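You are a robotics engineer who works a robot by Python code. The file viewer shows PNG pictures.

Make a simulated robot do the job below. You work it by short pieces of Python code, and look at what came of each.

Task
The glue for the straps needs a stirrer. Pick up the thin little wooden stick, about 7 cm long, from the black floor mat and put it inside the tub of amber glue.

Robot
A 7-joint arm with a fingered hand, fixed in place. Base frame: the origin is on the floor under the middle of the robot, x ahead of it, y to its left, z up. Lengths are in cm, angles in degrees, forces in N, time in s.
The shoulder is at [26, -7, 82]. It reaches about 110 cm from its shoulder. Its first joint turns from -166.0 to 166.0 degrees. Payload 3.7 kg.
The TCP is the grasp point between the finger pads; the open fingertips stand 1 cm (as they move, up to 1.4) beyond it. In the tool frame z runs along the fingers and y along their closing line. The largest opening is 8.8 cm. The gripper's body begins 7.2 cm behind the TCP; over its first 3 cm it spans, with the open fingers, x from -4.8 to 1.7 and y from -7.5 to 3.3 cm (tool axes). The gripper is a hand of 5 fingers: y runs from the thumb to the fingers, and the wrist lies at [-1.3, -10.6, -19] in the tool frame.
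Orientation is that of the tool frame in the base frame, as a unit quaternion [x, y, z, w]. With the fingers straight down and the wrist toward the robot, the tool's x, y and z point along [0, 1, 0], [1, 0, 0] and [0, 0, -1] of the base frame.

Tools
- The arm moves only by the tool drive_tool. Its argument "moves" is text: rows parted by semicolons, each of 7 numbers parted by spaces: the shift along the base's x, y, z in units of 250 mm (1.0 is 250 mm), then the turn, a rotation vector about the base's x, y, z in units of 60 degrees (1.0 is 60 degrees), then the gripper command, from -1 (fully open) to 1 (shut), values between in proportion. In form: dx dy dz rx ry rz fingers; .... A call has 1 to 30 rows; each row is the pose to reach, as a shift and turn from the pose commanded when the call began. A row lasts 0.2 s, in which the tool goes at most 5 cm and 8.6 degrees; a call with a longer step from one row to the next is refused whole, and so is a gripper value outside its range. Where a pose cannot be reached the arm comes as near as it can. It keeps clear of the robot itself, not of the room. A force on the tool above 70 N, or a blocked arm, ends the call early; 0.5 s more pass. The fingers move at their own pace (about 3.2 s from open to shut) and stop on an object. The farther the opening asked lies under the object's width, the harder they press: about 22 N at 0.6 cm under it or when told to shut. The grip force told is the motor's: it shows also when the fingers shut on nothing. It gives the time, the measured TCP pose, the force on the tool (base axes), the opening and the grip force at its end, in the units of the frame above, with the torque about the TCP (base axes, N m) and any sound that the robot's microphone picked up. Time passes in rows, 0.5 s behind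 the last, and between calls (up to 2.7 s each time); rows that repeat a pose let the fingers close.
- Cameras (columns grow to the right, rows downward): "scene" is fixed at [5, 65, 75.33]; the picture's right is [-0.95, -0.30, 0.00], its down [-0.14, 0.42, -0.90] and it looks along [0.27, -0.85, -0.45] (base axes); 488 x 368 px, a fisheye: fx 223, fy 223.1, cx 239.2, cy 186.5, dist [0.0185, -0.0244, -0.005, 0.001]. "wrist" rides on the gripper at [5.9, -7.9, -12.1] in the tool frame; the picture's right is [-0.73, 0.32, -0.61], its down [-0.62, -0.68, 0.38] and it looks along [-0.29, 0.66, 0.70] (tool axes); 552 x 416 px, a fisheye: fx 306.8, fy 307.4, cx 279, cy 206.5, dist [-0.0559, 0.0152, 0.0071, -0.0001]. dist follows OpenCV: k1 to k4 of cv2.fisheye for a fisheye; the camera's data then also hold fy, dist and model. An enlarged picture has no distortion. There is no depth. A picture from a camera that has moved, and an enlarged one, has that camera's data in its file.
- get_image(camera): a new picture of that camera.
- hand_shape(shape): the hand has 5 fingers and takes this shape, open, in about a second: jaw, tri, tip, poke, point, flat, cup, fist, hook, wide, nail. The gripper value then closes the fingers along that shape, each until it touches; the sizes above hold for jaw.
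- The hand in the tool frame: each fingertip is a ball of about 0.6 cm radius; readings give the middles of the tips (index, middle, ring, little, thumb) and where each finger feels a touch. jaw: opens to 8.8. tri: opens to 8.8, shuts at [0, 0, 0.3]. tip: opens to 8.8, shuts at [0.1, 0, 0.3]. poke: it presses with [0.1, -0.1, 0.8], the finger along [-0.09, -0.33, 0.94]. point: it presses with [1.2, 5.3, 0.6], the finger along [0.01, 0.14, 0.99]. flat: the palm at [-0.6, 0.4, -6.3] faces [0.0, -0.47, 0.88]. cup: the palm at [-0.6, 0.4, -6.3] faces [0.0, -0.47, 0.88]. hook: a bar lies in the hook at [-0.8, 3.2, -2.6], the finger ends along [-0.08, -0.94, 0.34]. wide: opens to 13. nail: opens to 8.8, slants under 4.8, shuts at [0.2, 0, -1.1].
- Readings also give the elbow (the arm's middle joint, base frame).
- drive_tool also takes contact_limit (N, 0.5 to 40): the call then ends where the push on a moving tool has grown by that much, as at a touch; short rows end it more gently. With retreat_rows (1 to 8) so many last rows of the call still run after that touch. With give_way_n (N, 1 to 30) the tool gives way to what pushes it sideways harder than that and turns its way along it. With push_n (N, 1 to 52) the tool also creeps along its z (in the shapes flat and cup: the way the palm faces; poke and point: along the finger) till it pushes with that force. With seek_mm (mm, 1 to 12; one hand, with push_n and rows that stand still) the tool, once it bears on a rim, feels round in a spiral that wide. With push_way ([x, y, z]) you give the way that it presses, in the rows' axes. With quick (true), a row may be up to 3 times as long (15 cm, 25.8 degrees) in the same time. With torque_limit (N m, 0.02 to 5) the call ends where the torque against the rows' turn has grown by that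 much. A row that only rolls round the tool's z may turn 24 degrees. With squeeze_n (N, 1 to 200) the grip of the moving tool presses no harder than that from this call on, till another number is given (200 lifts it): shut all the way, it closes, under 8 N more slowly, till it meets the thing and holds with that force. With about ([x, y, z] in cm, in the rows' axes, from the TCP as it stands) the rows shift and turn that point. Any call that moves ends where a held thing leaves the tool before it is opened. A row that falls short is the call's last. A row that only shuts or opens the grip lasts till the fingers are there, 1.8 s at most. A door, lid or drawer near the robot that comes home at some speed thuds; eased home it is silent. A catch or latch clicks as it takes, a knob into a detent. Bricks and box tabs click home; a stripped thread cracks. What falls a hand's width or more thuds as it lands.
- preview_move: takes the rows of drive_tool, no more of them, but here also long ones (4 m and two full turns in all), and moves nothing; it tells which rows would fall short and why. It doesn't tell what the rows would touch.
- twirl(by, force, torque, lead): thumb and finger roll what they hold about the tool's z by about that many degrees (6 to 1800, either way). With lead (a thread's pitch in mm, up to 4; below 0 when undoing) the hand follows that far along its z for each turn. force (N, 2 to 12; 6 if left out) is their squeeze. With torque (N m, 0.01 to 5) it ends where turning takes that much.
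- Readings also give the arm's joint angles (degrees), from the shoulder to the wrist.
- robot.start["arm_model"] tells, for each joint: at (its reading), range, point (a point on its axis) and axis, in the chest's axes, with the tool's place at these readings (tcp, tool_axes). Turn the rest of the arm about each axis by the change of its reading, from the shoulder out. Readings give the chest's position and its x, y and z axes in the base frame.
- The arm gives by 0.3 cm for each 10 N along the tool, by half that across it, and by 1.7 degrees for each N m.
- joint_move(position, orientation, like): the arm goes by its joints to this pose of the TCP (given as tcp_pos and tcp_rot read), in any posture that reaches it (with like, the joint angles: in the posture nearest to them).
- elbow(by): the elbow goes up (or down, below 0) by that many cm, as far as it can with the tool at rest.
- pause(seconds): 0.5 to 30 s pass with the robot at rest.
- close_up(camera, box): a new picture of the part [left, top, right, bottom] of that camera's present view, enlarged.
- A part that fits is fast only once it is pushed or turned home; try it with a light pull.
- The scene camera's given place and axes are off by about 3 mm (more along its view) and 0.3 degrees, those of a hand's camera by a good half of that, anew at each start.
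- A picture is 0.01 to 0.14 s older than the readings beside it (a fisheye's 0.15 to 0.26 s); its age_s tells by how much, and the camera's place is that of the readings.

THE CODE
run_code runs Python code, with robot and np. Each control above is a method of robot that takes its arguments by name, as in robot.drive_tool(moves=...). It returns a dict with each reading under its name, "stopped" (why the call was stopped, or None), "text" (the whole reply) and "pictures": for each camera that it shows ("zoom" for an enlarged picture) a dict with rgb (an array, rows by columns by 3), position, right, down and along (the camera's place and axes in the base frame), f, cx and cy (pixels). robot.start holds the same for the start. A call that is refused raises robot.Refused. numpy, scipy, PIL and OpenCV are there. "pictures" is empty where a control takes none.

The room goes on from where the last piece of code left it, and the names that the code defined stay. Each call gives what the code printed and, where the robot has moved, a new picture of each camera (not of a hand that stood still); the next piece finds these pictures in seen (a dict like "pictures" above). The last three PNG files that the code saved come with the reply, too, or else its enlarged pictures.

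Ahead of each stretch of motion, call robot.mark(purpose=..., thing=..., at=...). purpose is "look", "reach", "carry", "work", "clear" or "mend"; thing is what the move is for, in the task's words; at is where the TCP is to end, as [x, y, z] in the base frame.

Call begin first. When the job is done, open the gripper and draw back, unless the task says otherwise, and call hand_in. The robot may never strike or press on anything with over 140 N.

Request:
begin()

```text
The code runs in /workdir/runs/start0.
time_s: 0.0
tcp_pos: [27.6, 41.04, 25.18]
tcp_rot: [0.708, 0.707, 0.0, -0.001]
force: [-0.2, -0.1, 0.1]
torque: [0.0, -0.01, 0.0]
opening: 8.76
gripper_force: 0.0
shape: jaw
fingertips: [[0.48, 4.92, 0.2], [-0.95, 5.02, 0.3], [-2.31, 5.06, 0.01], [-3.57, 4.75, -1.6], [0.06, -5.03, 0.08]]
joint angles: [-100.9, 80.6, -0.2, 103.8, 95.2, -36.1, 7.1]
elbow: [16.73, 38.64, 85.79]
chest position: [25.84, -0.15, 82.05]
chest axes: [[1.0, 0.0004, 0.0021], [-0.0004, 1.0, 0.0028], [-0.0021, -0.0028, 1.0]]
at 0 s; pictures: scene, wrist
```

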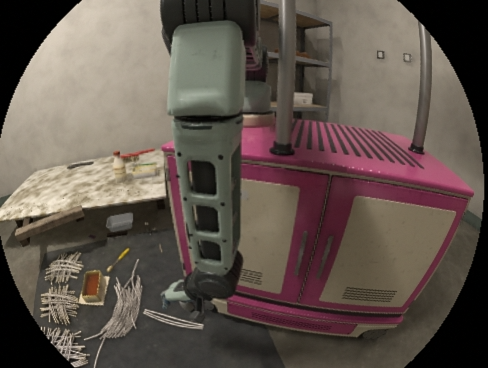

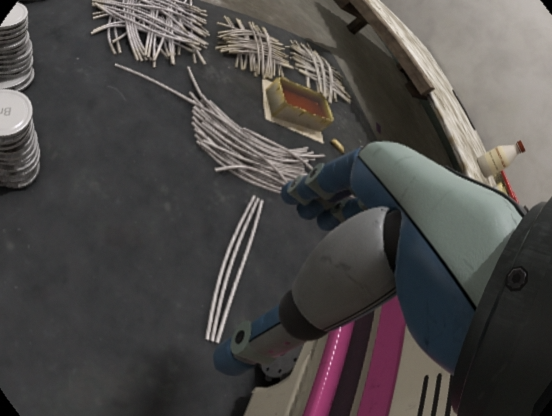

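```python
import json
from PIL import Image
s=robot.start
print(s.keys())
print(s['arm_model'])
for k,v in s['pictures'].items():
    print(k,{a:b for a,b in v.items() if a!='rgb'})
r=robot.close_up(camera='scene',box=[20,210,220,360])
z1=r['pictures']['zoom']
print({a:b for a,b in z1.items() if a!='rgb'}, z1['rgb'].shape)
Image.fromarray(z1['rgb']).save('a.png')
r=robot.close_up(camera='scene',box=[120,220,200,280])
z2=r['pictures']['zoom']
Image.fromarray(z2['rgb']).save('b.png')
r=robot.close_up(camera='scene',box=[60,250,140,310])
z3=r['pictures']['zoom']
Image.fromarray(z3['rgb']).save('c.png')
```

```text
dict_keys(['stopped', 'text', 'time_s', 'tcp_pos', 'tcp_rot', 'force', 'torque', 'opening', 'gripper_force', 'shape', 'fingertips', 'joint angles', 'elbow', 'chest position', 'chest axes', 'pictures', 'arm_model'])
{'at': [-100.94, 80.58, -0.21, 103.78, 95.19, -36.11, 7.07], 'range': [[-164.0, 164.0], [-84.0, 118.0], [-147.0, 147.0], [2.0, 147.0], [-164.0, 164.0], [-115.0, 115.0], [-172.0, 172.0]], 'point': [[0.14, -6.82, -16.09], [0.17, -6.77, -0.09], [-2.44, 6.79, 2.17], [-8.67, 39.09, 3.31], [-9.25, 42.17, -10.21], [-8.8, 40.02, -38.25], [-4.61, 39.99, -43.85]], 'axis': [[-0.0021, -0.0028, -1.0], [-0.9818, -0.1898, 0.0026], [-0.1869, 0.969, 0.1614], [-0.9819, -0.1892, -0.0011], [0.0159, -0.0766, -0.9969], [-0.099, 0.992, -0.0779], [0.5991, -0.003, -0.8006]], 'slides': [False, False, False, False, False, False, False], 'tcp': [1.73, 41.2, -57.27], 'tool_axes': [[-0.0005, 1.0, -0.0041], [1.0, 0.0004, -0.0033], [-0.0033, -0.0041, -1.0]]}
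scene {'position': array([ 5.  , 65.  , 75.33]), 'right': array([-0.9529, -0.3034,  0.    ]), 'down': array([-0.1353,  0.4248, -0.8951]), 'along': array([ 0.2716, -0.8529, -0.4459]), 'f': 223.0, 'cx': 239.2, 'cy': 186.5, 'fy': 223.1, 'dist': array([ 0.0185, -0.0244, -0.005 ,  0.001 ]), 'model': 'fisheye', 'age_s': 0.181}
wrist {'position': array([19.77, 46.95, 37.34]), 'right': array([ 0.3249, -0.7258,  0.6064]), 'down': array([-0.6798, -0.6249, -0.3839]), 'along': array([ 0.6575, -0.2875, -0.6964]), 'f': 306.8, 'cx': 279.0, 'cy': 206.5, 'fy': 307.4, 'dist': array([-0.0559,  0.0152,  0.0071, -0.0001]), 'model': 'fisheye', 'age_s': 0.212}
{'position': array([ 5.  , 65.  , 75.33]), 'right': array([-0.9529, -0.3034,  0.    ]), 'down': array([-0.1353,  0.4248, -0.8951]), 'along': array([ 0.2716, -0.8529, -0.4459]), 'f': 237.1, 'cx': 508.3, 'cy': -20.6, 'age_s': 0.181} (488, 488, 3)
at 0 s; pictures: a.png, b.png, c.png
```

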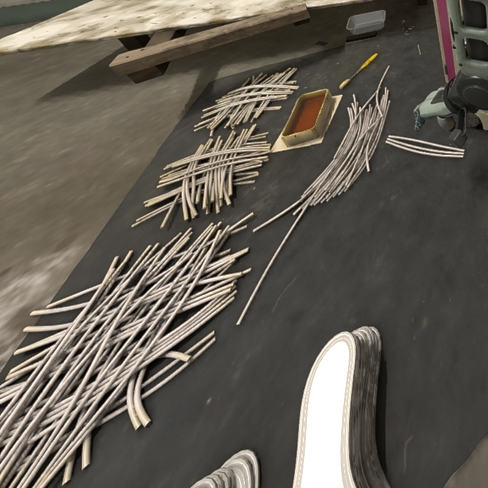

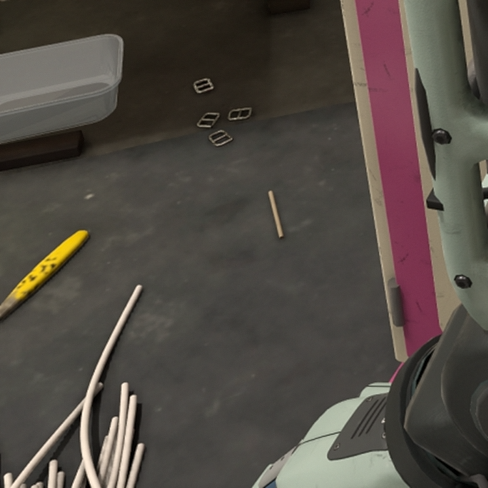

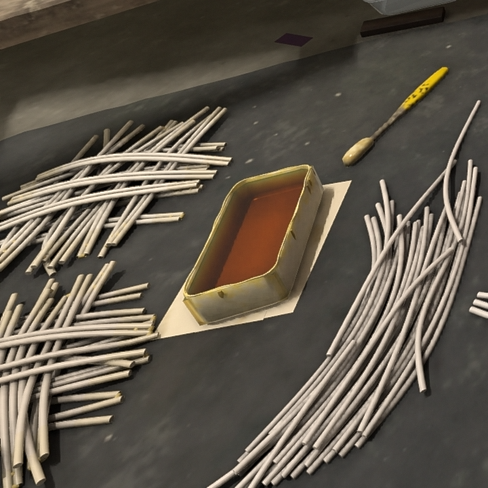

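```python
import cv2
def ray(p,u,v):
    if p.get('model')=='fisheye':
        K=np.array([[p['f'],0,p['cx']],[0,p['fy'],p['cy']],[0,0,1.]])
        x,y=cv2.fisheye.undistortPoints(np.array([[[u,v]]],float),K,np.array(p['dist']))[0,0]
    else:
        x=(u-p['cx'])/p['f'];y=(v-p['cy'])/p.get('fy',p['f'])
    d=x*np.array(p['right'])+y*np.array(p['down'])+np.array(p['along'])
    return np.array(p['position']),d/np.linalg.norm(d)
def onz(p,u,v,z=0):
    o,d=ray(p,u,v);return o+d*(z-o[2])/d[2]
def proj(p,P):
    d=np.array(P,float)-p['position'];x=d@p['right'];y=d@p['down'];z=d@p['along']
    if p.get('model')=='fisheye':
        r=np.hypot(x,y);t=np.arctan2(r,z);k=p['dist'];td=t*(1+k[0]*t**2+k[1]*t**4+k[2]*t**6+k[3]*t**8)
        return np.array([p['cx']+p['f']*td*x/r,p['cy']+p['fy']*td*y/r])
    return np.array([p['cx']+p['f']*x/z,p['cy']+p['f']*y/z])
def tri(rays):
    A=np.zeros((3,3));b=np.zeros(3)
    for o,d in rays:
        M=np.eye(3)-np.outer(d,d);A+=M;b+=M@o
    P=np.linalg.solve(A,b)
    return P,[np.linalg.norm(np.cross(P-o,d)) for o,d in rays]
np.set_printoptions(precision=2,suppress=True)
for z in (0.3,0.8):
    a=onz(z2,271,192,z);b=onz(z2,281,237,z);print(a,b,np.linalg.norm(a-b))
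print('cardboard',[onz(z3,*q,0.4) for q in [(351,181),(294,312),(156,338)]])
r=robot.close_up(camera='scene',box=[145,235,175,260]);z4=r['pictures']['zoom'];Image.fromarray(z4['rgb']).save('a.png')
r=robot.close_up(camera='wrist',box=[250,60,350,160]);z5=r['pictures']['zoom'];Image.fromarray(z5['rgb']).save('b.png')
Image.fromarray(s['pictures']['scene']['rgb']).resize((1464,1104),Image.LANCZOS).save('c.png')
print({a:b for a,b in z4.items() if a!='rgb'})
print({a:b for a,b in z5.items() if a!='rgb'},z5['rgb'].shape)
```

```text
[69.63 -2.14  0.3 ] [64.82  2.84  0.3 ] 6.930395718883353
[69.2  -1.69  0.8 ] [64.42  3.26  0.8 ] 6.884211554423248
cardboard [array([79.16, 28.15,  0.4 ]), array([70.54, 42.31,  0.4 ]), array([81.83, 48.6 ,  0.4 ])]
{'position': array([ 5.  , 65.  , 75.33]), 'right': array([-0.95, -0.3 ,  0.  ]), 'down': array([-0.14,  0.42, -0.9 ]), 'along': array([ 0.27, -0.85, -0.45]), 'f': 1820.4, 'cx': 941.7, 'cy': -294.0, 'age_s': 0.181}
{'position': array([19.77, 46.95, 37.34]), 'right': array([ 0.32, -0.73,  0.61]), 'down': array([-0.68, -0.62, -0.38]), 'along': array([ 0.66, -0.29, -0.7 ]), 'f': 1438.4, 'cx': 163.3, 'cy': 771.6, 'age_s': 0.212} (552, 552, 3)
at 0 s; pictures: a.png, b.png, c.png
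```

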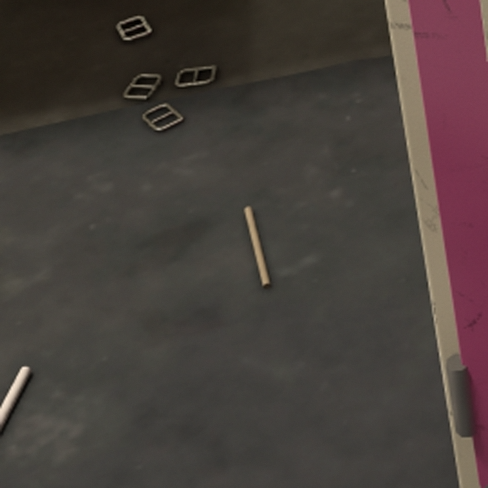

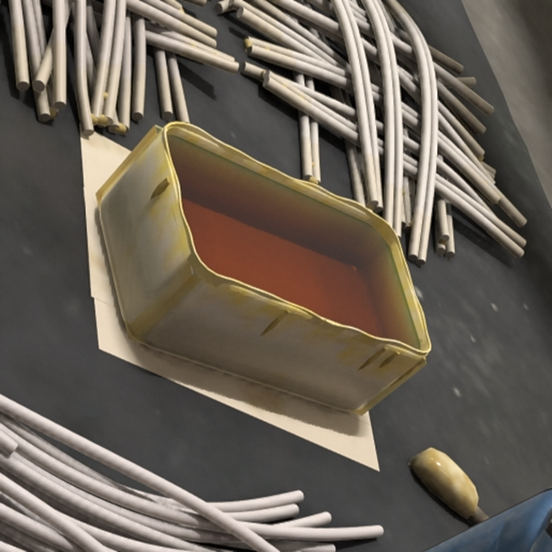

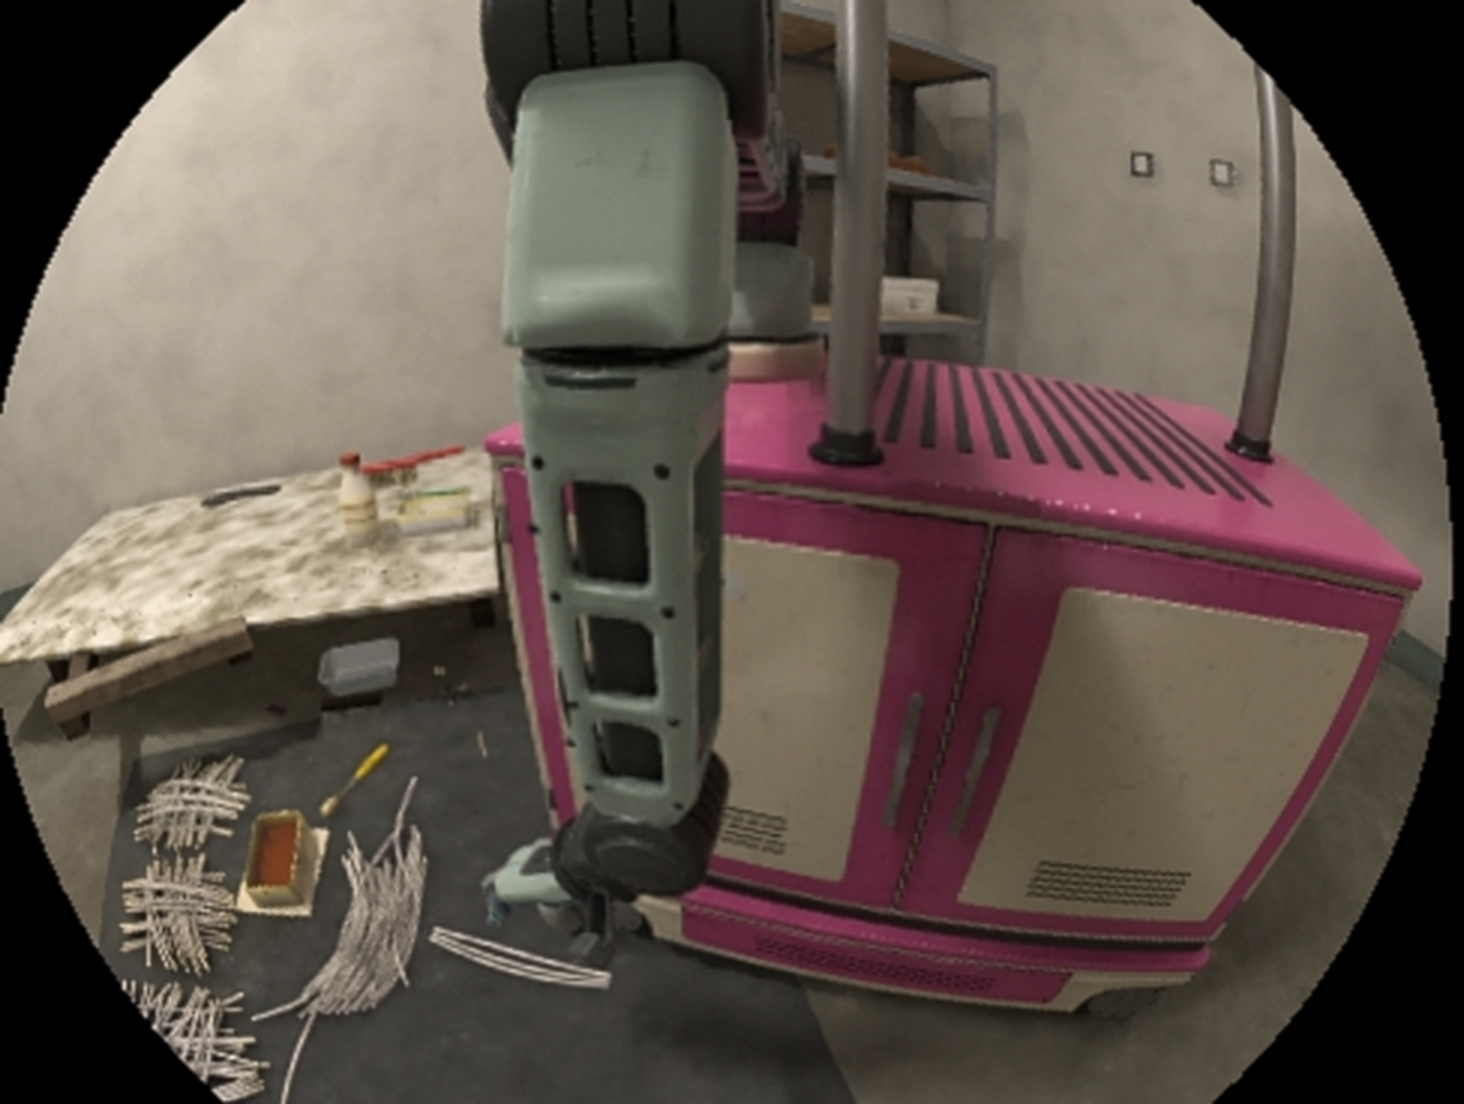

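```python
for n,a,b in [('nl',(185,294),(169,124)),('nr',(273,273),(200,272)),('fr',(311,167),(428,354)),('fl',(239,181),(392,228)),('card fr',(351,181),(379,470)),('card nr',(294,312),(100,349)),('card nl',(156,338),(79,127)),('brush',(345,163),(415,458))]:
    print(n,tri([ray(z3,*a),ray(z5,*b)]))
sc=s['pictures']['scene']
for z in (0.25,0.5,0.75):
    a=onz(z4,248.5,208,z);b=onz(z4,266.5,286,z);print(a,b,(a+b)/2,np.linalg.norm(a-b),np.degrees(np.arctan2(*(b-a)[1::-1])))
print('table leg',onz(sc,483/3,625/3,0),onz(sc,75/3,735/3,0))
for z in (10,15,20,25): print('table edge',z,onz(sc,495/3,597/3,z),onz(sc,250/3,622/3,z),onz(sc,5/3,660/3,z))
for z in (50,55,60): print('body top',z,onz(sc,487/3,440/3,z),onz(sc,1418/3,578/3,z))
print('body bottom', onz(sc,640/3,935/3,0), onz(sc,1120/3,1015/3,0))
print('buckles',onz(z4,162,117,0.3))
print(robot.start['text'])
```

```text
nl (array([77.8 , 46.29,  6.09]), [np.float64(0.14689905908301365), np.float64(0.14689905908300355)])
nr (array([71.66, 41.8 ,  5.86]), [np.float64(0.03410277444397146), np.float64(0.034102774443977336)])
fr (array([79.62, 31.2 ,  6.4 ]), [np.float64(0.07998046385830299), np.float64(0.07998046385829438)])
fl (array([86.2 , 35.3 ,  6.16]), [np.float64(0.20524463100286935), np.float64(0.2052446310028905)])
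card fr (array([78.5 , 28.54,  1.04]), [np.float64(0.060909793882552424), np.float64(0.06090979388257023)])
card nr (array([69.83, 42.62,  1.15]), [np.float64(0.07671678970918602), np.float64(0.07671678970918147)])
card nl (array([80.63, 49.03,  1.38]), [np.float64(0.23298561396220122), np.float64(0.23298561396219206)])
brush (array([81.64, 26.84,  1.07]), [np.float64(0.1657879240018364), np.float64(0.16578792400183165)])
[69.72 -2.22  0.25] [64.76  2.87  0.25] [67.24  0.32  0.25] 7.104026393885963 134.2622417812326
[69.5 -2.   0.5] [64.56  3.07  0.5 ] [67.03  0.54  0.5 ] 7.080371537752878 134.26224178123255
[69.29 -1.77  0.75] [64.36  3.28  0.75] [66.83  0.75  0.75] 7.056716681619794 134.26224178123266
table leg [ 90.05 -32.9    0.  ] [158.47  45.27   0.  ]
table edge 10 [ 82.77 -29.91  10.  ] [131.41  -0.78  10.  ] [201.67  50.73  10.  ]
table edge 15 [ 76.82 -22.65  15.  ] [121.74   4.25  15.  ] [186.62  51.82  15.  ]
table edge 20 [ 70.87 -15.39  20.  ] [112.06   9.29  20.  ] [171.57  52.91  20.  ]
table edge 25 [64.91 -8.12 25.  ] [102.39  14.32  25.  ] [156.51  54.    25.  ]
body top 50 [63.52 -9.97 50.  ] [-70.29  -6.53  50.  ]
body top 55 [51.97  4.83 55.  ] [-55.43   7.59  55.  ]
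body top 60 [40.42 19.63 60.  ] [-40.56  21.71  60.  ]
body bottom [28.18 24.22  0.  ] [-33.71  24.73   0.  ]
buckles [80.17 -7.6   0.3 ]
time_s: 0.0
tcp_pos: [27.6, 41.04, 25.18]
tcp_rot: [0.708, 0.707, 0.0, -0.001]
force: [-0.2, -0.1, 0.1]
torque: [0.0, -0.01, 0.0]
opening: 8.76
gripper_force: 0.0
shape: jaw
fingertips: [[0.48, 4.92, 0.2], [-0.95, 5.02, 0.3], [-2.31, 5.06, 0.01], [-3.57, 4.75, -1.6], [0.06, -5.03, 0.08]]
joint angles: [-100.9, 80.6, -0.2, 103.8, 95.2, -36.1, 7.1]
elbow: [16.73, 38.64, 85.79]
chest position: [25.84, -0.15, 82.05]
chest axes: [[1.0, 0.0004, 0.0021], [-0.0004, 1.0, 0.0028], [-0.0021, -0.0028, 1.0]]
at 0 s; pictures: none, as the robot has not moved
```

```python
r=robot.close_up(camera='scene',box=[100,140,180,215]);z6=r['pictures']['zoom'];Image.fromarray(z6['rgb']).save('a.png')
r=robot.close_up(camera='wrist',box=[440,110,550,220]);z7=r['pictures']['zoom'];Image.fromarray(z7['rgb']).save('b.png')
```

```text
at 0 s; pictures: a.png, b.png
```

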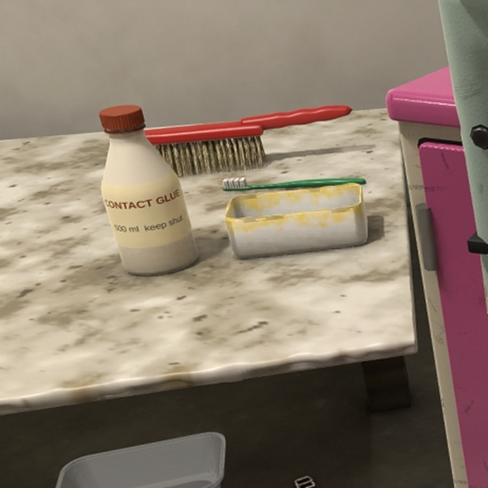

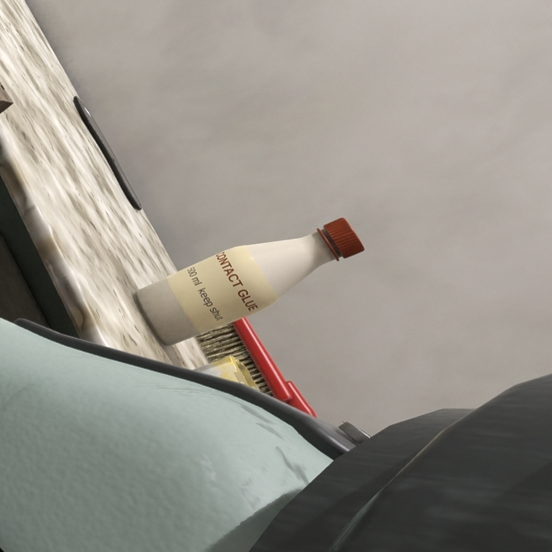

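```python
print('cap',tri([ray(z6,122,118),ray(z7,342,238)]))
print('base',tri([ray(z6,161,262),ray(z7,156,315)]))
for z in (20,24,26,28,30):
    print(z,onz(z6,416,346,z),onz(z6,0,405,z),onz(z6,395,130,z))
print('leg',onz(z6,390,410,0))
for z in (56,58,60,62):print(z,onz(z6,388,92,z))
```

```text
cap (array([105.11, -18.31,  41.57]), [np.float64(0.34957618453194395), np.float64(0.34957618453195827)])
base (array([103.38, -16.76,  25.63]), [np.float64(0.26731027250476935), np.float64(0.26731027250475)])
20 [ 71.58 -17.57  20.  ] [102.95   4.65  20.  ] [119.3  -80.88  20.  ]
24 [ 66.76 -11.6   24.  ] [95.87  9.01 24.  ] [111.04 -70.34  24.  ]
26 [64.36 -8.62 26.  ] [92.33 11.19 26.  ] [106.91 -65.06  26.  ]
28 [61.95 -5.63 28.  ] [88.79 13.37 28.  ] [102.77 -59.79  28.  ]
30 [59.54 -2.65 30.  ] [85.25 15.56 30.  ] [ 98.64 -54.52  30.  ]
leg [ 88.75 -31.69   0.  ]
56 [50.35  7.19 56.  ]
58 [45.66 13.17 58.  ]
60 [40.97 19.15 60.  ]
62 [36.27 25.13 62.  ]
at 0 s; pictures: none, as the robot has not moved
```

```python
r=robot.close_up(camera='scene',box=[10,150,110,250]);z8=r['pictures']['zoom'];Image.fromarray(z8['rgb']).resize((976,976),Image.LANCZOS).save('a.png')
r=robot.close_up(camera='wrist',box=[320,0,510,190]);z9=r['pictures']['zoom'];Image.fromarray(z9['rgb']).resize((1104,1104),Image.LANCZOS).save('b.png')
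r=robot.close_up(camera='scene',box=[60,170,180,270]);z10=r['pictures']['zoom'];Image.fromarray(z10['rgb']).resize((976,976),Image.LANCZOS).save('c.png')
```

```text
at 0 s; pictures: a.png, b.png, c.png
```

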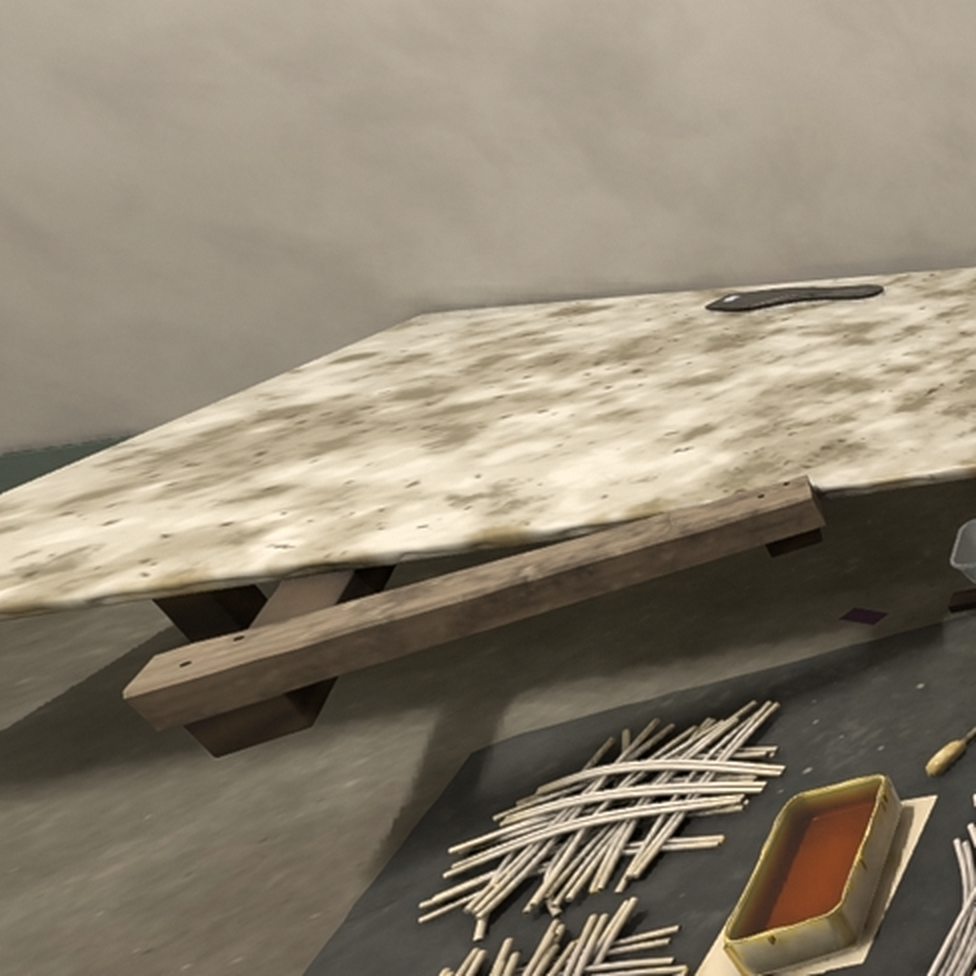

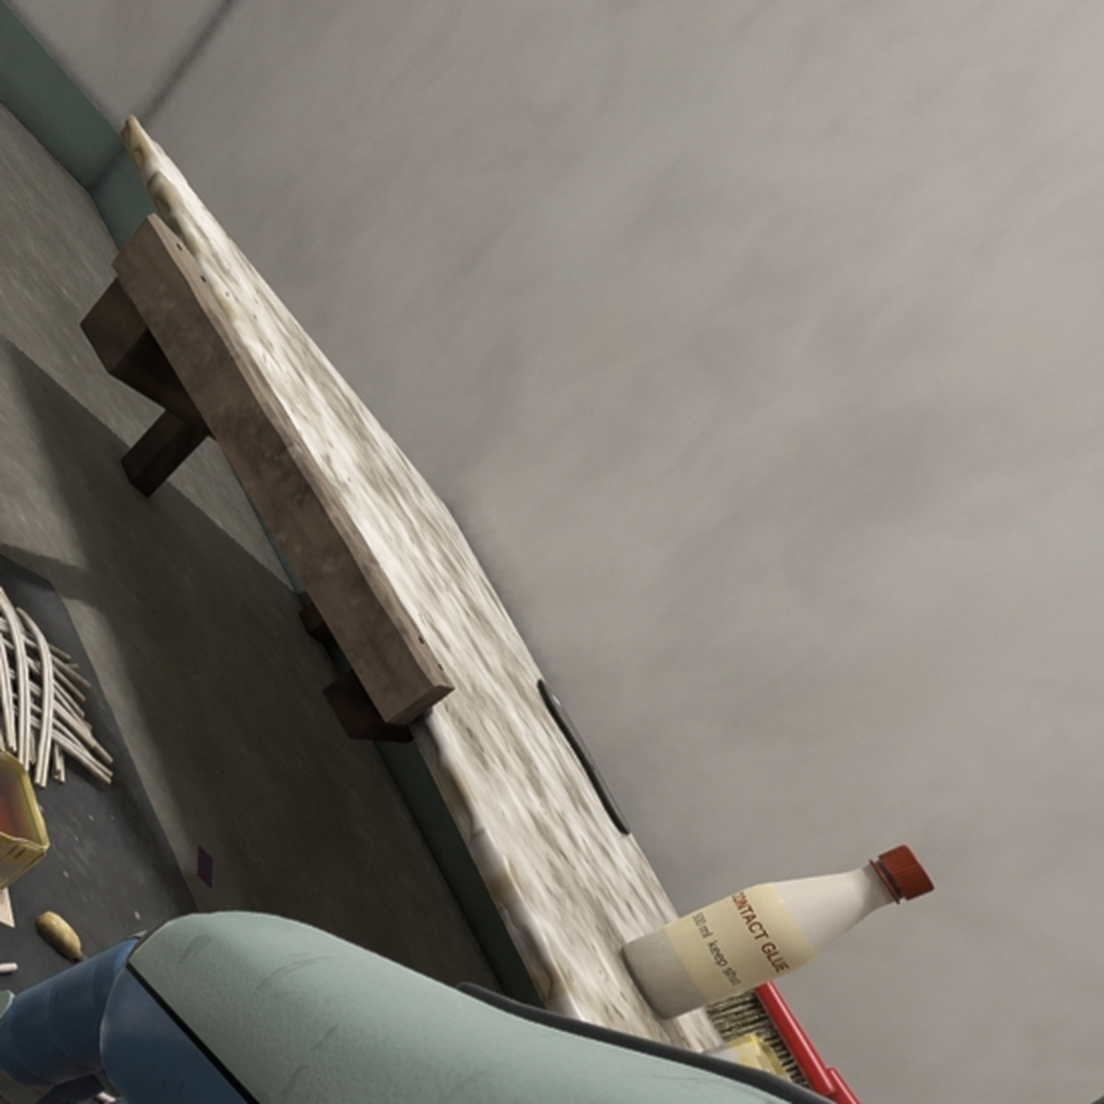

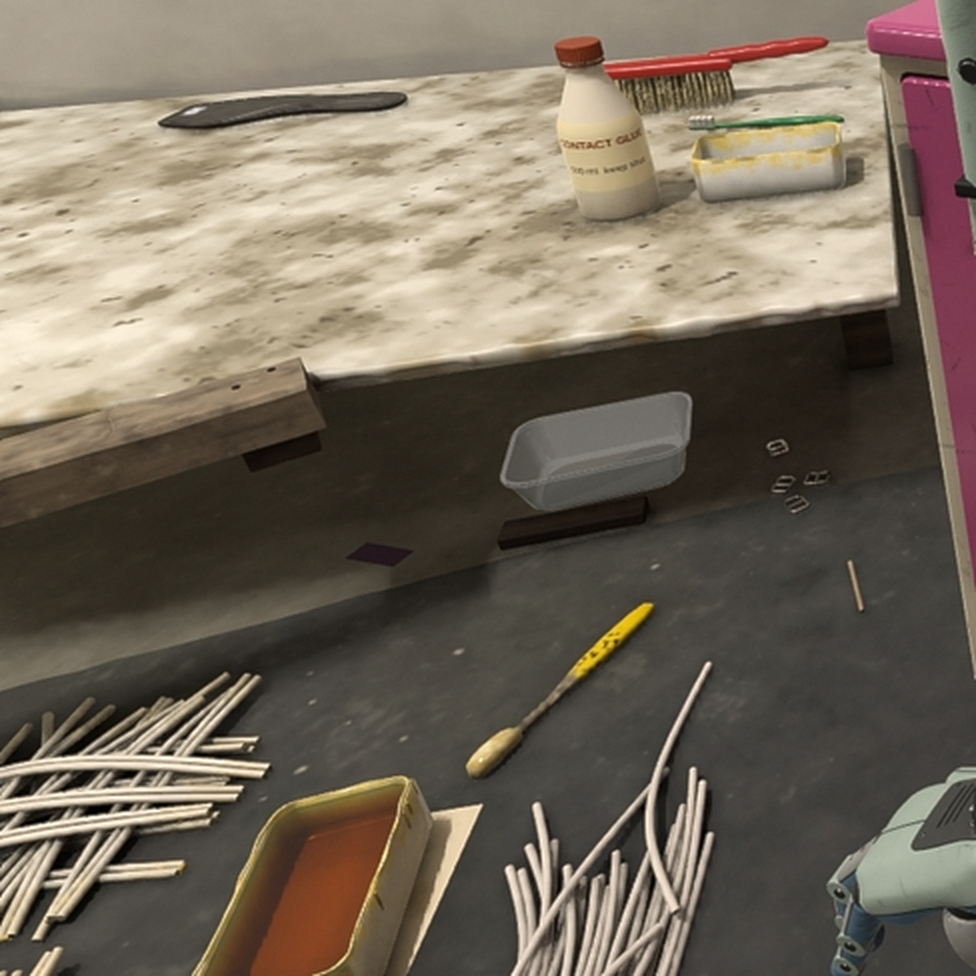

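```python
for n,a,b in [('beam R top front',(808,478),(453,688)),('beam R top front2',(813,500),(432,684)),('beam R bot front',(824,526),(388,722)),('beam L top front',(124,695),(150,217)),('beam L bot front',(156,730),(113,265)),('nail L',(185,663),(180,246)),('nail L2',(238,638),(203,279)),('nail R',(761,496),(421,639)),('nail R2',(789,484),(440,667)),('sole L',(707,307),(541,682)),('sole R',(883,290),(628,832)),('purple',(862,616),(205,866))]:
    print(n,tri([ray(z8,a[0]/2,a[1]/2),ray(z9,b[0]/2,b[1]/2)]))
# table edge plane from the scene camera
o,d1=ray(z10,897/2,299/2);_,d2=ray(z10,320/2,376/2);n=np.cross(d1,d2)
for q in [(135,122),(440,730),(560,1000)]:
    o2,d=ray(z9,q[0]/2,q[1]/2);t=((o-o2)@n)/(d@n);print(o2+t*d)
```

```text
beam R top front (array([102.01,  15.54,  26.63]), [np.float64(0.23236666418020124), np.float64(0.23236666418019272)])
beam R top front2 (array([97.45, 18.35, 26.43]), [np.float64(0.28913259822740023), np.float64(0.2891325982274041)])
beam R bot front (array([98.04, 17.88, 22.87]), [np.float64(0.06979746185427743), np.float64(0.06979746185427858)])
beam L top front (array([120.5 ,  53.41,  26.26]), [np.float64(0.3118585125334528), np.float64(0.31185851253346003)])
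beam L bot front (array([120.53,  53.46,  22.66]), [np.float64(0.23874123113074078), np.float64(0.23874123113074364)])
nail L (array([120.55,  50.43,  26.7 ]), [np.float64(0.32371896229156716), np.float64(0.3237189622915875)])
nail L2 (array([121.35,  47.63,  26.59]), [np.float64(0.3230782137428579), np.float64(0.32307821374286627)])
nail R (array([102.88,  19.72,  26.71]), [np.float64(0.2757099353768688), np.float64(0.275709935376871)])
nail R2 (array([102.55,  17.2 ,  26.7 ]), [np.float64(0.30985735156847166), np.float64(0.3098573515684784)])
sole L (array([178.55, -20.2 ,  24.9 ]), [np.float64(0.3842896202059048), np.float64(0.38428962020593266)])
sole R (array([157.2 , -35.27,  25.22]), [np.float64(0.4533359764866284), np.float64(0.453335976486645)])
purple (array([112.6 ,  10.85,   0.45]), [np.float64(0.1434357134650319), np.float64(0.14343571346501563)])
[183.14  65.59  23.09]
[102.08  13.54  24.42]
[84.09 -0.61 23.59]
at 0 s; pictures: none, as the robot has not moved
```

```python
from scipy.spatial.transform import Rotation as Rot, Slerp
from scipy.interpolate import CubicSpline
r=robot.close_up(camera='scene',box=[150,230,260,330]);z11=r['pictures']['zoom']
im=cv2.resize(z11['rgb'],None,fx=2,fy=2,interpolation=cv2.INTER_CUBIC)
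am=s['arm_model'];C=np.array(s['chest position']);CA=np.array(s['chest axes'])
W=C+np.array(am['point'][5])@CA; ax=np.array(am['axis'][5])@CA
u=np.cross(ax,[0,0,1]);u/=np.linalg.norm(u);v=np.cross(ax,u)
for off,col in [(3.5,(255,0,0)),(-3.5,(0,255,0))]:
    for t in np.linspace(0,6.28,60):
        q=proj(z11,W+off*ax+4.5*(np.cos(t)*u+np.sin(t)*v))*2;cv2.circle(im,(int(q[0]),int(q[1])),2,col,-1)
Image.fromarray(im).save('a.png')
R0=Rot.from_matrix(np.array([[0,1,0],[1,0,0],[0,0,-1.]]).T)
def ori(yaw,tilt=0):
    # tilt>0 leans the wrist toward the tool's +x
    return Rot.from_euler('z',yaw,degrees=True)*R0*Rot.from_euler('y',-tilt,degrees=True)
def rows(p0,Rc,poses):
    out=[]
    for p,R,g in poses:
        d=(np.array(p)-p0)/25;w=(R*Rc.inv()).as_rotvec(degrees=True)/60
        out.append(' '.join('%.5f'%x for x in [*d,*w,g]))
    return '; '.join(out)
G=np.array([66.5,1.1,0.3])
for tl in (0,6,8,10,12):
    Wp=G+ori(44.3,tl).apply([-1.3,-10.6,-19]);print(tl,Wp,np.linalg.norm(Wp[:2]-[66.2,-10.9]))
p0=np.array(s['tcp_pos']);Rc=Rot.from_quat(s['tcp_rot'])
PRE=np.array([65.4,2.4,6.5])
def bez(P,t):
    P=[np.array(x,float) for x in P]
    while len(P)>1:P=[(1-t)*a+t*b for a,b in zip(P,P[1:])]
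    return P[0]
N=22;poses=[]
for i in range(1,N+1):
    x=i/N;t=x*x*(3-2*x)
    p=bez([p0,(58,45,24),(70,32,19),(63,10,14),PRE],t)
    R=ori(44.3*t,9*t);poses.append((p,R,-1+1.6*min(1,x*1.25)))
    Wp=p+R.apply([-1.3,-10.6,-19]);print(i,p,Wp,round(np.linalg.norm(np.maximum(Wp[:2]-[41,22],0)),1),round(np.linalg.norm(p-(poses[-2][0] if i>1 else p0)),1))
mv=rows(p0,Rc,poses)
print(robot.preview_move(moves=mv)['text'])
```

```text
0 [59.82 -7.23 19.3 ] 7.357071172081732
6 [58.43 -5.81 19.33] 9.29072335674006
8 [57.97 -5.33 19.3 ] 9.939902710074152
10 [57.5  -4.86 19.24] 10.589268686529474
12 [57.04 -4.39 19.16] 11.237702974925279
1 [28.33 41.13 25.15] [17.73 39.8  44.15] 17.8 0.7
2 [30.37 41.35 25.06] [19.8  39.93 44.06] 17.9 2.1
3 [33.48 41.59 24.88] [22.94 40.02 43.89] 18.0 3.1
4 [37.36 41.67 24.6 ] [26.85 39.92 43.62] 17.9 3.9
5 [41.68 41.44 24.2 ] [31.23 39.46 43.22] 17.5 4.3
6 [46.14 40.75 23.64] [35.75 38.51 42.67] 16.5 4.5
7 [50.44 39.49 22.93] [40.13 36.97 41.96] 15.0 4.5
8 [54.34 37.6  22.05] [44.12 34.77 41.09] 13.1 4.4
9 [57.68 35.08 21.03] [47.56 31.93 40.08] 11.9 4.3
10 [60.34 32.   19.88] [50.33 28.51 38.92] 11.4 4.2
11 [62.31 28.46 18.61] [52.42 24.65 37.65] 11.7 4.2
12 [63.63 24.65 17.25] [53.87 20.5  36.29] 12.9 4.3
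13 [64.4  20.74 15.83] [54.77 16.27 34.86] 13.8 4.2
14 [64.76 16.92 14.38] [55.27 12.15 33.41] 14.3 4.1
15 [64.87 13.39 12.94] [55.51  8.32 31.96] 14.5 3.8
16 [64.87 10.28 11.53] [55.64  4.94 30.54] 14.6 3.4
17 [64.86  7.68 10.21] [55.76  2.1  29.21] 14.8 2.9
18 [64.92  5.64  9.01] [55.92 -0.14 28.  ] 14.9 2.4
19 [65.04  4.15  7.98] [56.14 -1.81 26.97] 15.1 1.8
20 [65.21  3.15  7.19] [56.38 -2.93 26.17] 15.4 1.3
21 [65.34  2.59  6.68] [56.56 -3.58 25.65] 15.6 0.8
22 [65.4  2.4  6.5] [56.63 -3.79 25.47] 15.6 0.3
every row is in reach
fingertips at the last pose, as now bent (base frame): [[68.6, 6.2, 6.1], [69.7, 5.3, 6.2], [70.6, 4.3, 6.7], [71.2, 3.5, 8.5], [61.9, -1.1, 6.3]]
at 0 s; pictures: scene, wrist, a.png
```

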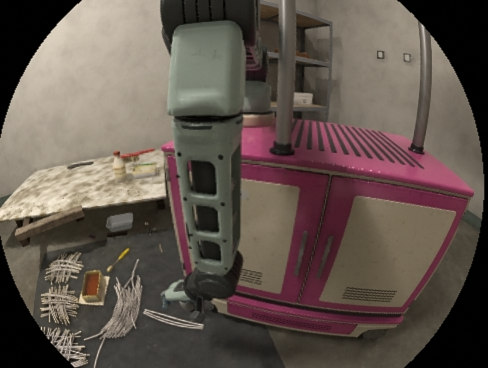

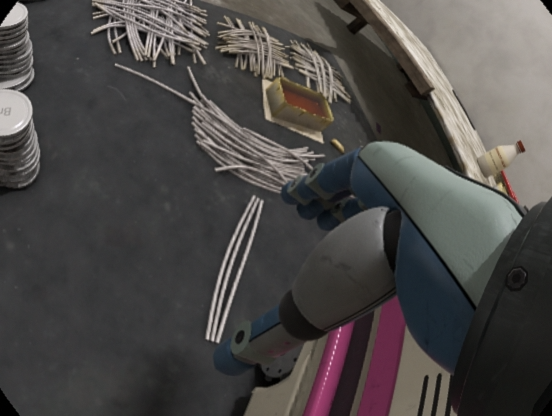

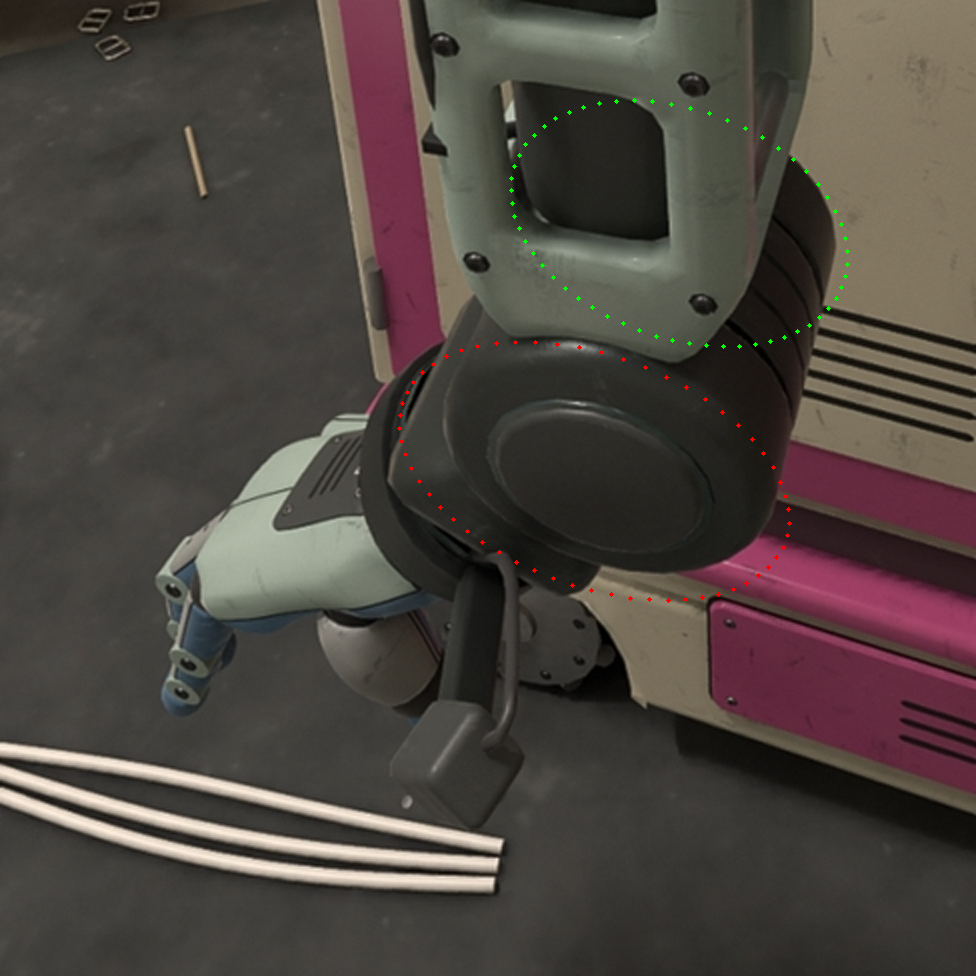

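```python
PRE=np.array([65.8,1.8,5.5]);RP=ori(44.3,6)
N=21;poses=[]
for i in range(1,N+1):
    x=i/N;t=0.8*x*x*(3-2*x)+0.2*x
    p=bez([p0,(58,46,24),(71,33,19),(63.5,9,14),PRE],t)
    poses.append((p,ori(44.3*t,6*t),-1+1.62*min(1,x*1.25)))
print(max(np.linalg.norm(a[0]-b[0]) for a,b in zip(poses,poses[1:])))
robot.mark(purpose='reach',thing='thin little wooden stick',at=[66.7,0.9,0.3])
r=robot.hand_shape(shape='nail');print(r['text'])
mv=rows(p0,Rc,poses)
print(robot.preview_move(moves=mv)['text'])
r=robot.drive_tool(moves=mv);print(r['text']);last=r
```

```text
4.529222362444305
time_s: 0.9
tcp_pos: [27.6, 41.0, 25.2]
tcp_rot: [0.708, 0.707, 0.001, 0.0]
force: [0.4, 0.2, -0.1]
torque: [0.03, 0.0, -0.01]
opening: 8.79
gripper_force: 0.0
shape: nail
fingertips: [[-0.05, 4.95, 0.19], [-0.79, -0.3, -3.56], [-2.08, -0.57, -4.16], [-3.12, -0.75, -4.65], [0.06, -5.03, 0.08]]
joint angles: [-101.0, 80.6, -0.2, 103.8, 95.1, -36.1, 7.2]
elbow: [16.95, 38.82, 85.41]
chest position: [25.84, -0.16, 82.05]
chest axes: [[1.0, 0.0, 0.0021], [0.0, 1.0, 0.0028], [-0.0021, -0.0028, 1.0]]
every row is in reach
fingertips at the last pose, as now bent (base frame): [[69.4, 5.3, 5.2], [65.8, 1.4, 9.0], [66.6, 0.3, 9.8], [67.1, -0.6, 10.4], [62.3, -1.7, 5.3]]
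time_s: 6.2
tcp_pos: [65.82, 1.95, 5.42]
tcp_rot: [0.387, 0.92, -0.02, 0.05]
force: [-0.9, 0.2, -0.3]
torque: [-0.04, -0.01, 0.03]
opening: 1.64
gripper_force: 0.0
shape: nail
fingertips: [[0.2, 1.46, -0.99], [-0.67, -0.29, -4.02], [-2.13, -0.63, -4.61], [-3.11, -0.73, -5.23], [0.22, -1.52, -1.1]]
joint angles: [-37.6, 113.7, -22.7, 94.8, -10.8, -67.9, 15.0]
elbow: [59.75, 16.82, 59.8]
joints allow a turn about the tool's z of: [360.0, -180.0]
chest position: [25.82, -0.37, 82.0]
chest axes: [[1.0, -0.0001, 0.0015], [0.0001, 1.0, 0.0037], [-0.0015, -0.0037, 1.0]]
at 6 s; pictures: scene, wrist
```

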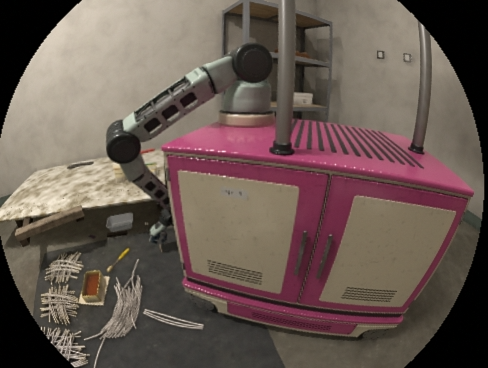

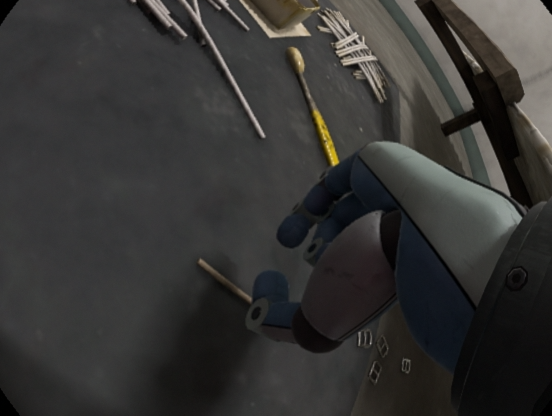

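```python
w1=seen['wrist']
r=robot.close_up(camera='wrist',box=[185,215,315,345]);y1=r['pictures']['zoom'];Image.fromarray(y1['rgb']).resize((1104,1104),Image.LANCZOS).save('a.png')
r=robot.close_up(camera='scene',box=[130,190,200,260]);y2=r['pictures']['zoom'];Image.fromarray(y2['rgb']).resize((976,976),Image.LANCZOS).save('b.png')
Image.fromarray(z4['rgb'][190:310,200:320]).resize((960,960),Image.LANCZOS).save('c.png')
print({a:b for a,b in y1.items() if a!='rgb'})
```

```text
{'position': array([55.22,  1.37, 16.74]), 'right': array([ 0.69, -0.24,  0.68]), 'down': array([-0.02, -0.95, -0.32]), 'along': array([ 0.72,  0.2 , -0.66]), 'f': 1142.9, 'cx': 401.1, 'cy': -31.9, 'age_s': 0.199}
at 6 s; pictures: a.png, b.png, c.png
```

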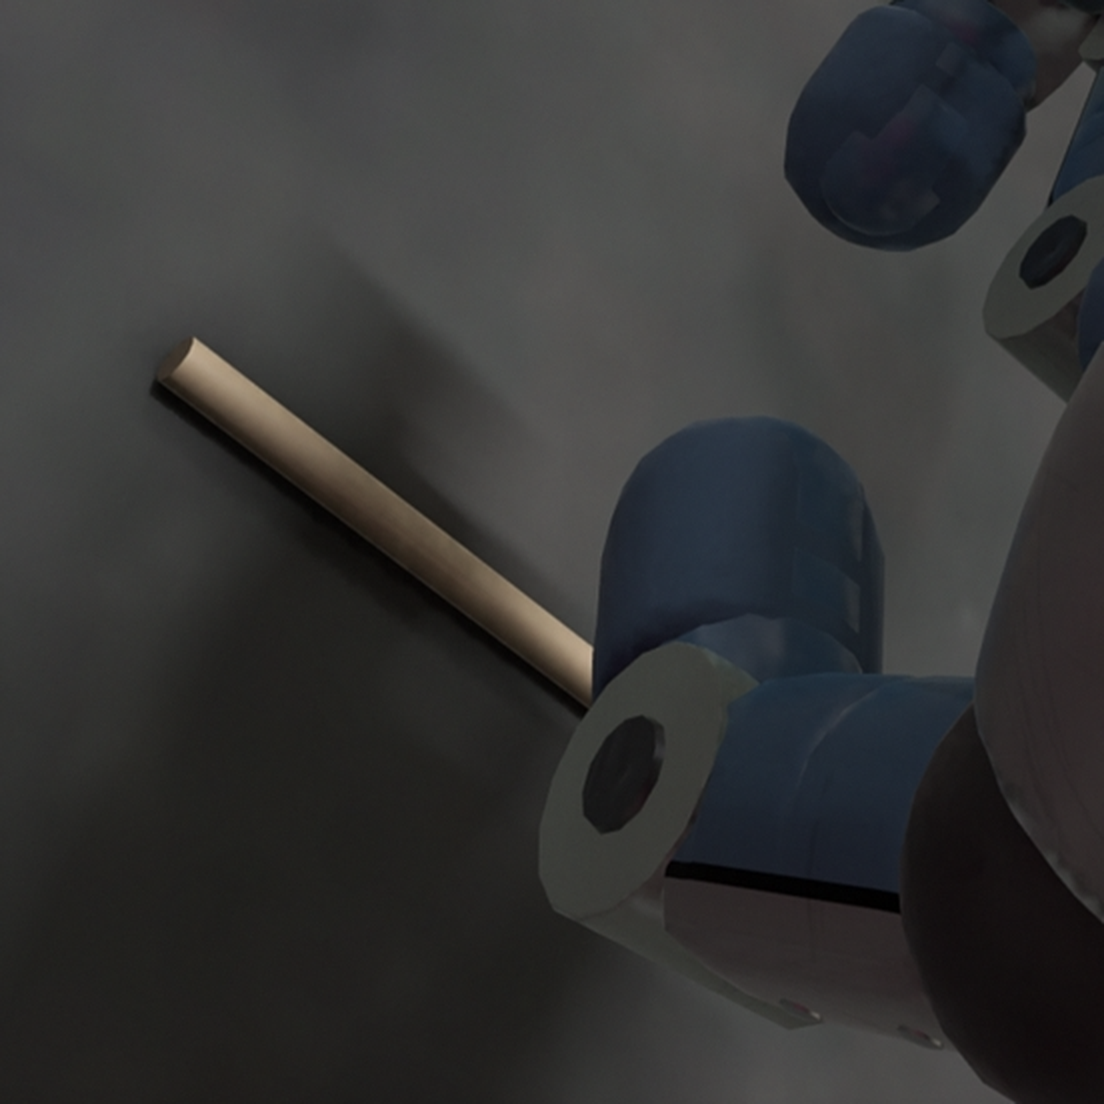

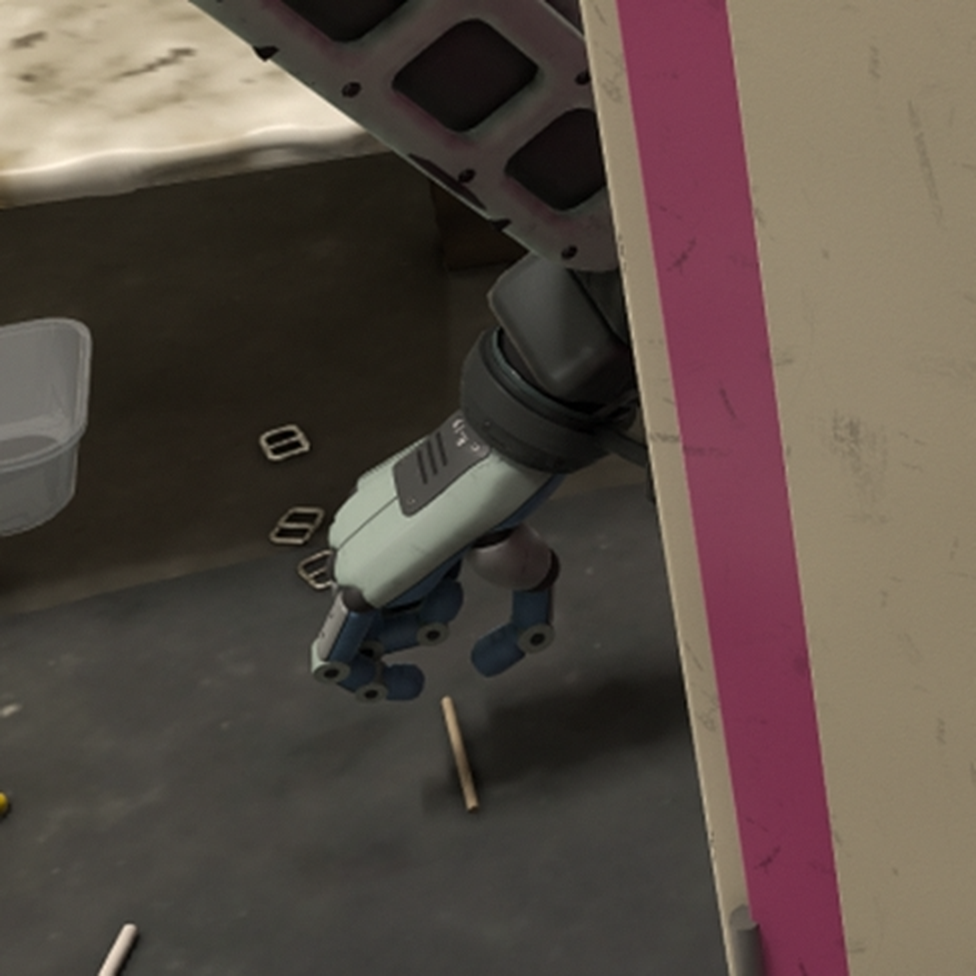

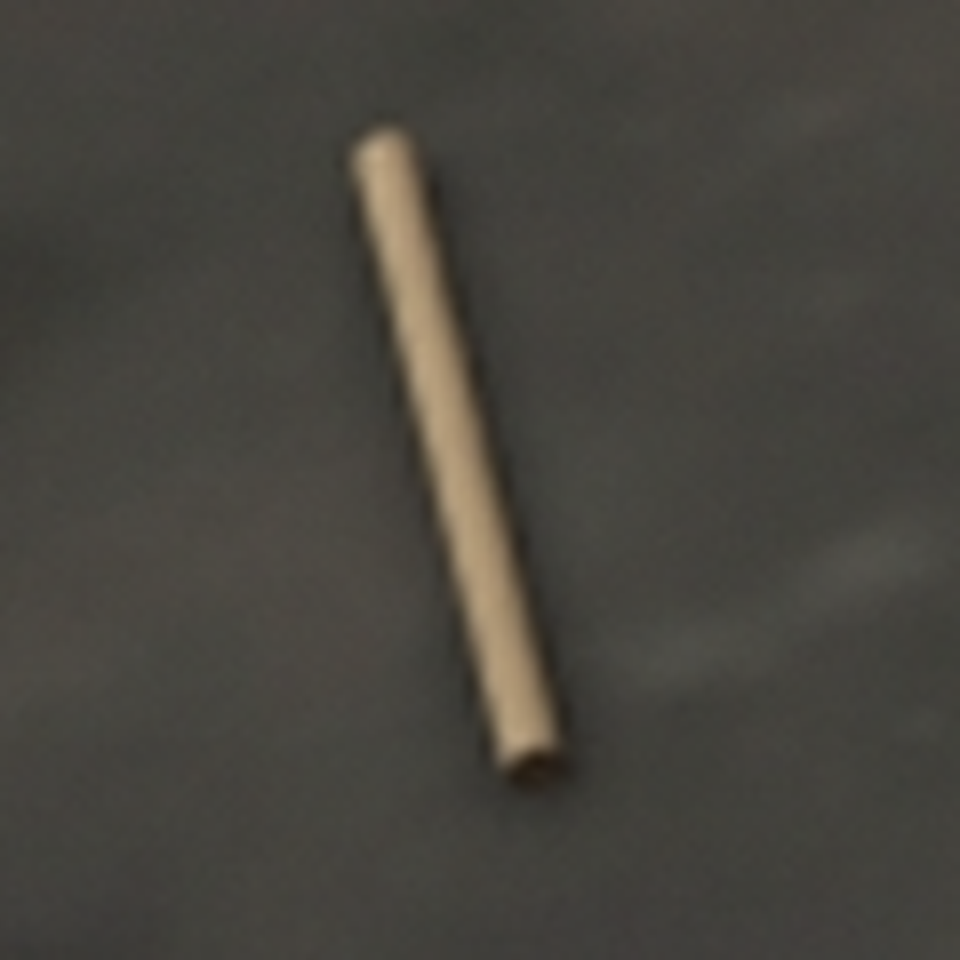

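```python
e_s=(200+533/8-.5,190+766/8-.5);f_s=(200+384/8-.5,190+146/8-.5)
print(tri([ray(z4,*e_s),ray(y1,176/2,359/2)]))
for z in (0.4,0.7,1.0,1.3):
    a=onz(y1,176/2,359/2,z);b=onz(y1,592/2,679/2,z);print(z,a,b,np.degrees(np.arctan2(*(a-b)[1::-1])),'scene',onz(z4,*e_s,z),onz(z4,*f_s,z))
Rm=Rot.from_quat(last['tcp_rot']);pm=np.array(last['tcp_pos'])
for i in (0,4):
    T=pm+Rm.apply(last['fingertips'][i]);print(T,proj(y1,T)*2,proj(y2,T)*2)
print('index',tri([ray(y1,890/2,145/2),ray(y2,405/2,682/2)]))
print('thumb pin',tri([ray(y1,624/2,774/2),ray(y2,537/2,638/2)]))
print('strap end',tri([ray(w1,264,137),ray(y2,131/2,929/2)]))
a=onz(y1,176/2,359/2,.8);print('diam',np.hypot(194-158,338-379)/2/y1['f']*((a-y1['position'])@y1['along']))
print((Rm*RP.inv()).as_rotvec(degrees=True))
```

```text
(array([64.67,  3.04,  0.53]), [np.float64(0.05965594841798801), np.float64(0.0596559484179952)])
0.4 [64.81  3.07  0.4 ] [68.16 -0.28  0.4 ] 135.00836765148895 scene [64.7   2.95  0.4 ] [69.66 -2.09  0.4 ]
0.7 [64.64  3.04  0.7 ] [67.92 -0.25  0.7 ] 135.00836765148892 scene [64.46  3.2   0.7 ] [69.4  -1.82  0.7 ]
1.0 [64.46  3.01  1.  ] [67.69 -0.22  1.  ] 135.00836765148887 scene [64.22  3.44  1.  ] [69.14 -1.55  1.  ]
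1.3 [64.28  2.98  1.3 ] [67.45 -0.19  1.3 ] 135.00836765148895 scene [63.98  3.69  1.3 ] [68.88 -1.28  1.3 ]
[66.65  3.19  6.39] [856.87 126.84] [400.32 685.98]
[64.5   1.13  6.49] [710.34 491.65] [480.44 660.85]
index (array([66.61,  3.01,  6.54]), [np.float64(0.09632162016130687), np.float64(0.09632162016131217)])
thumb pin (array([62.74, -0.08,  7.17]), [np.float64(0.09868104362078173), np.float64(0.09868104362080003)])
strap end (array([72.74, 12.36,  0.96]), [np.float64(0.11378652020406929), np.float64(0.11378652020407289)])
diam 0.4206107896490256
[-0.05 -0.2   0.08]
at 6 s; pictures: none, as the robot has not moved
```

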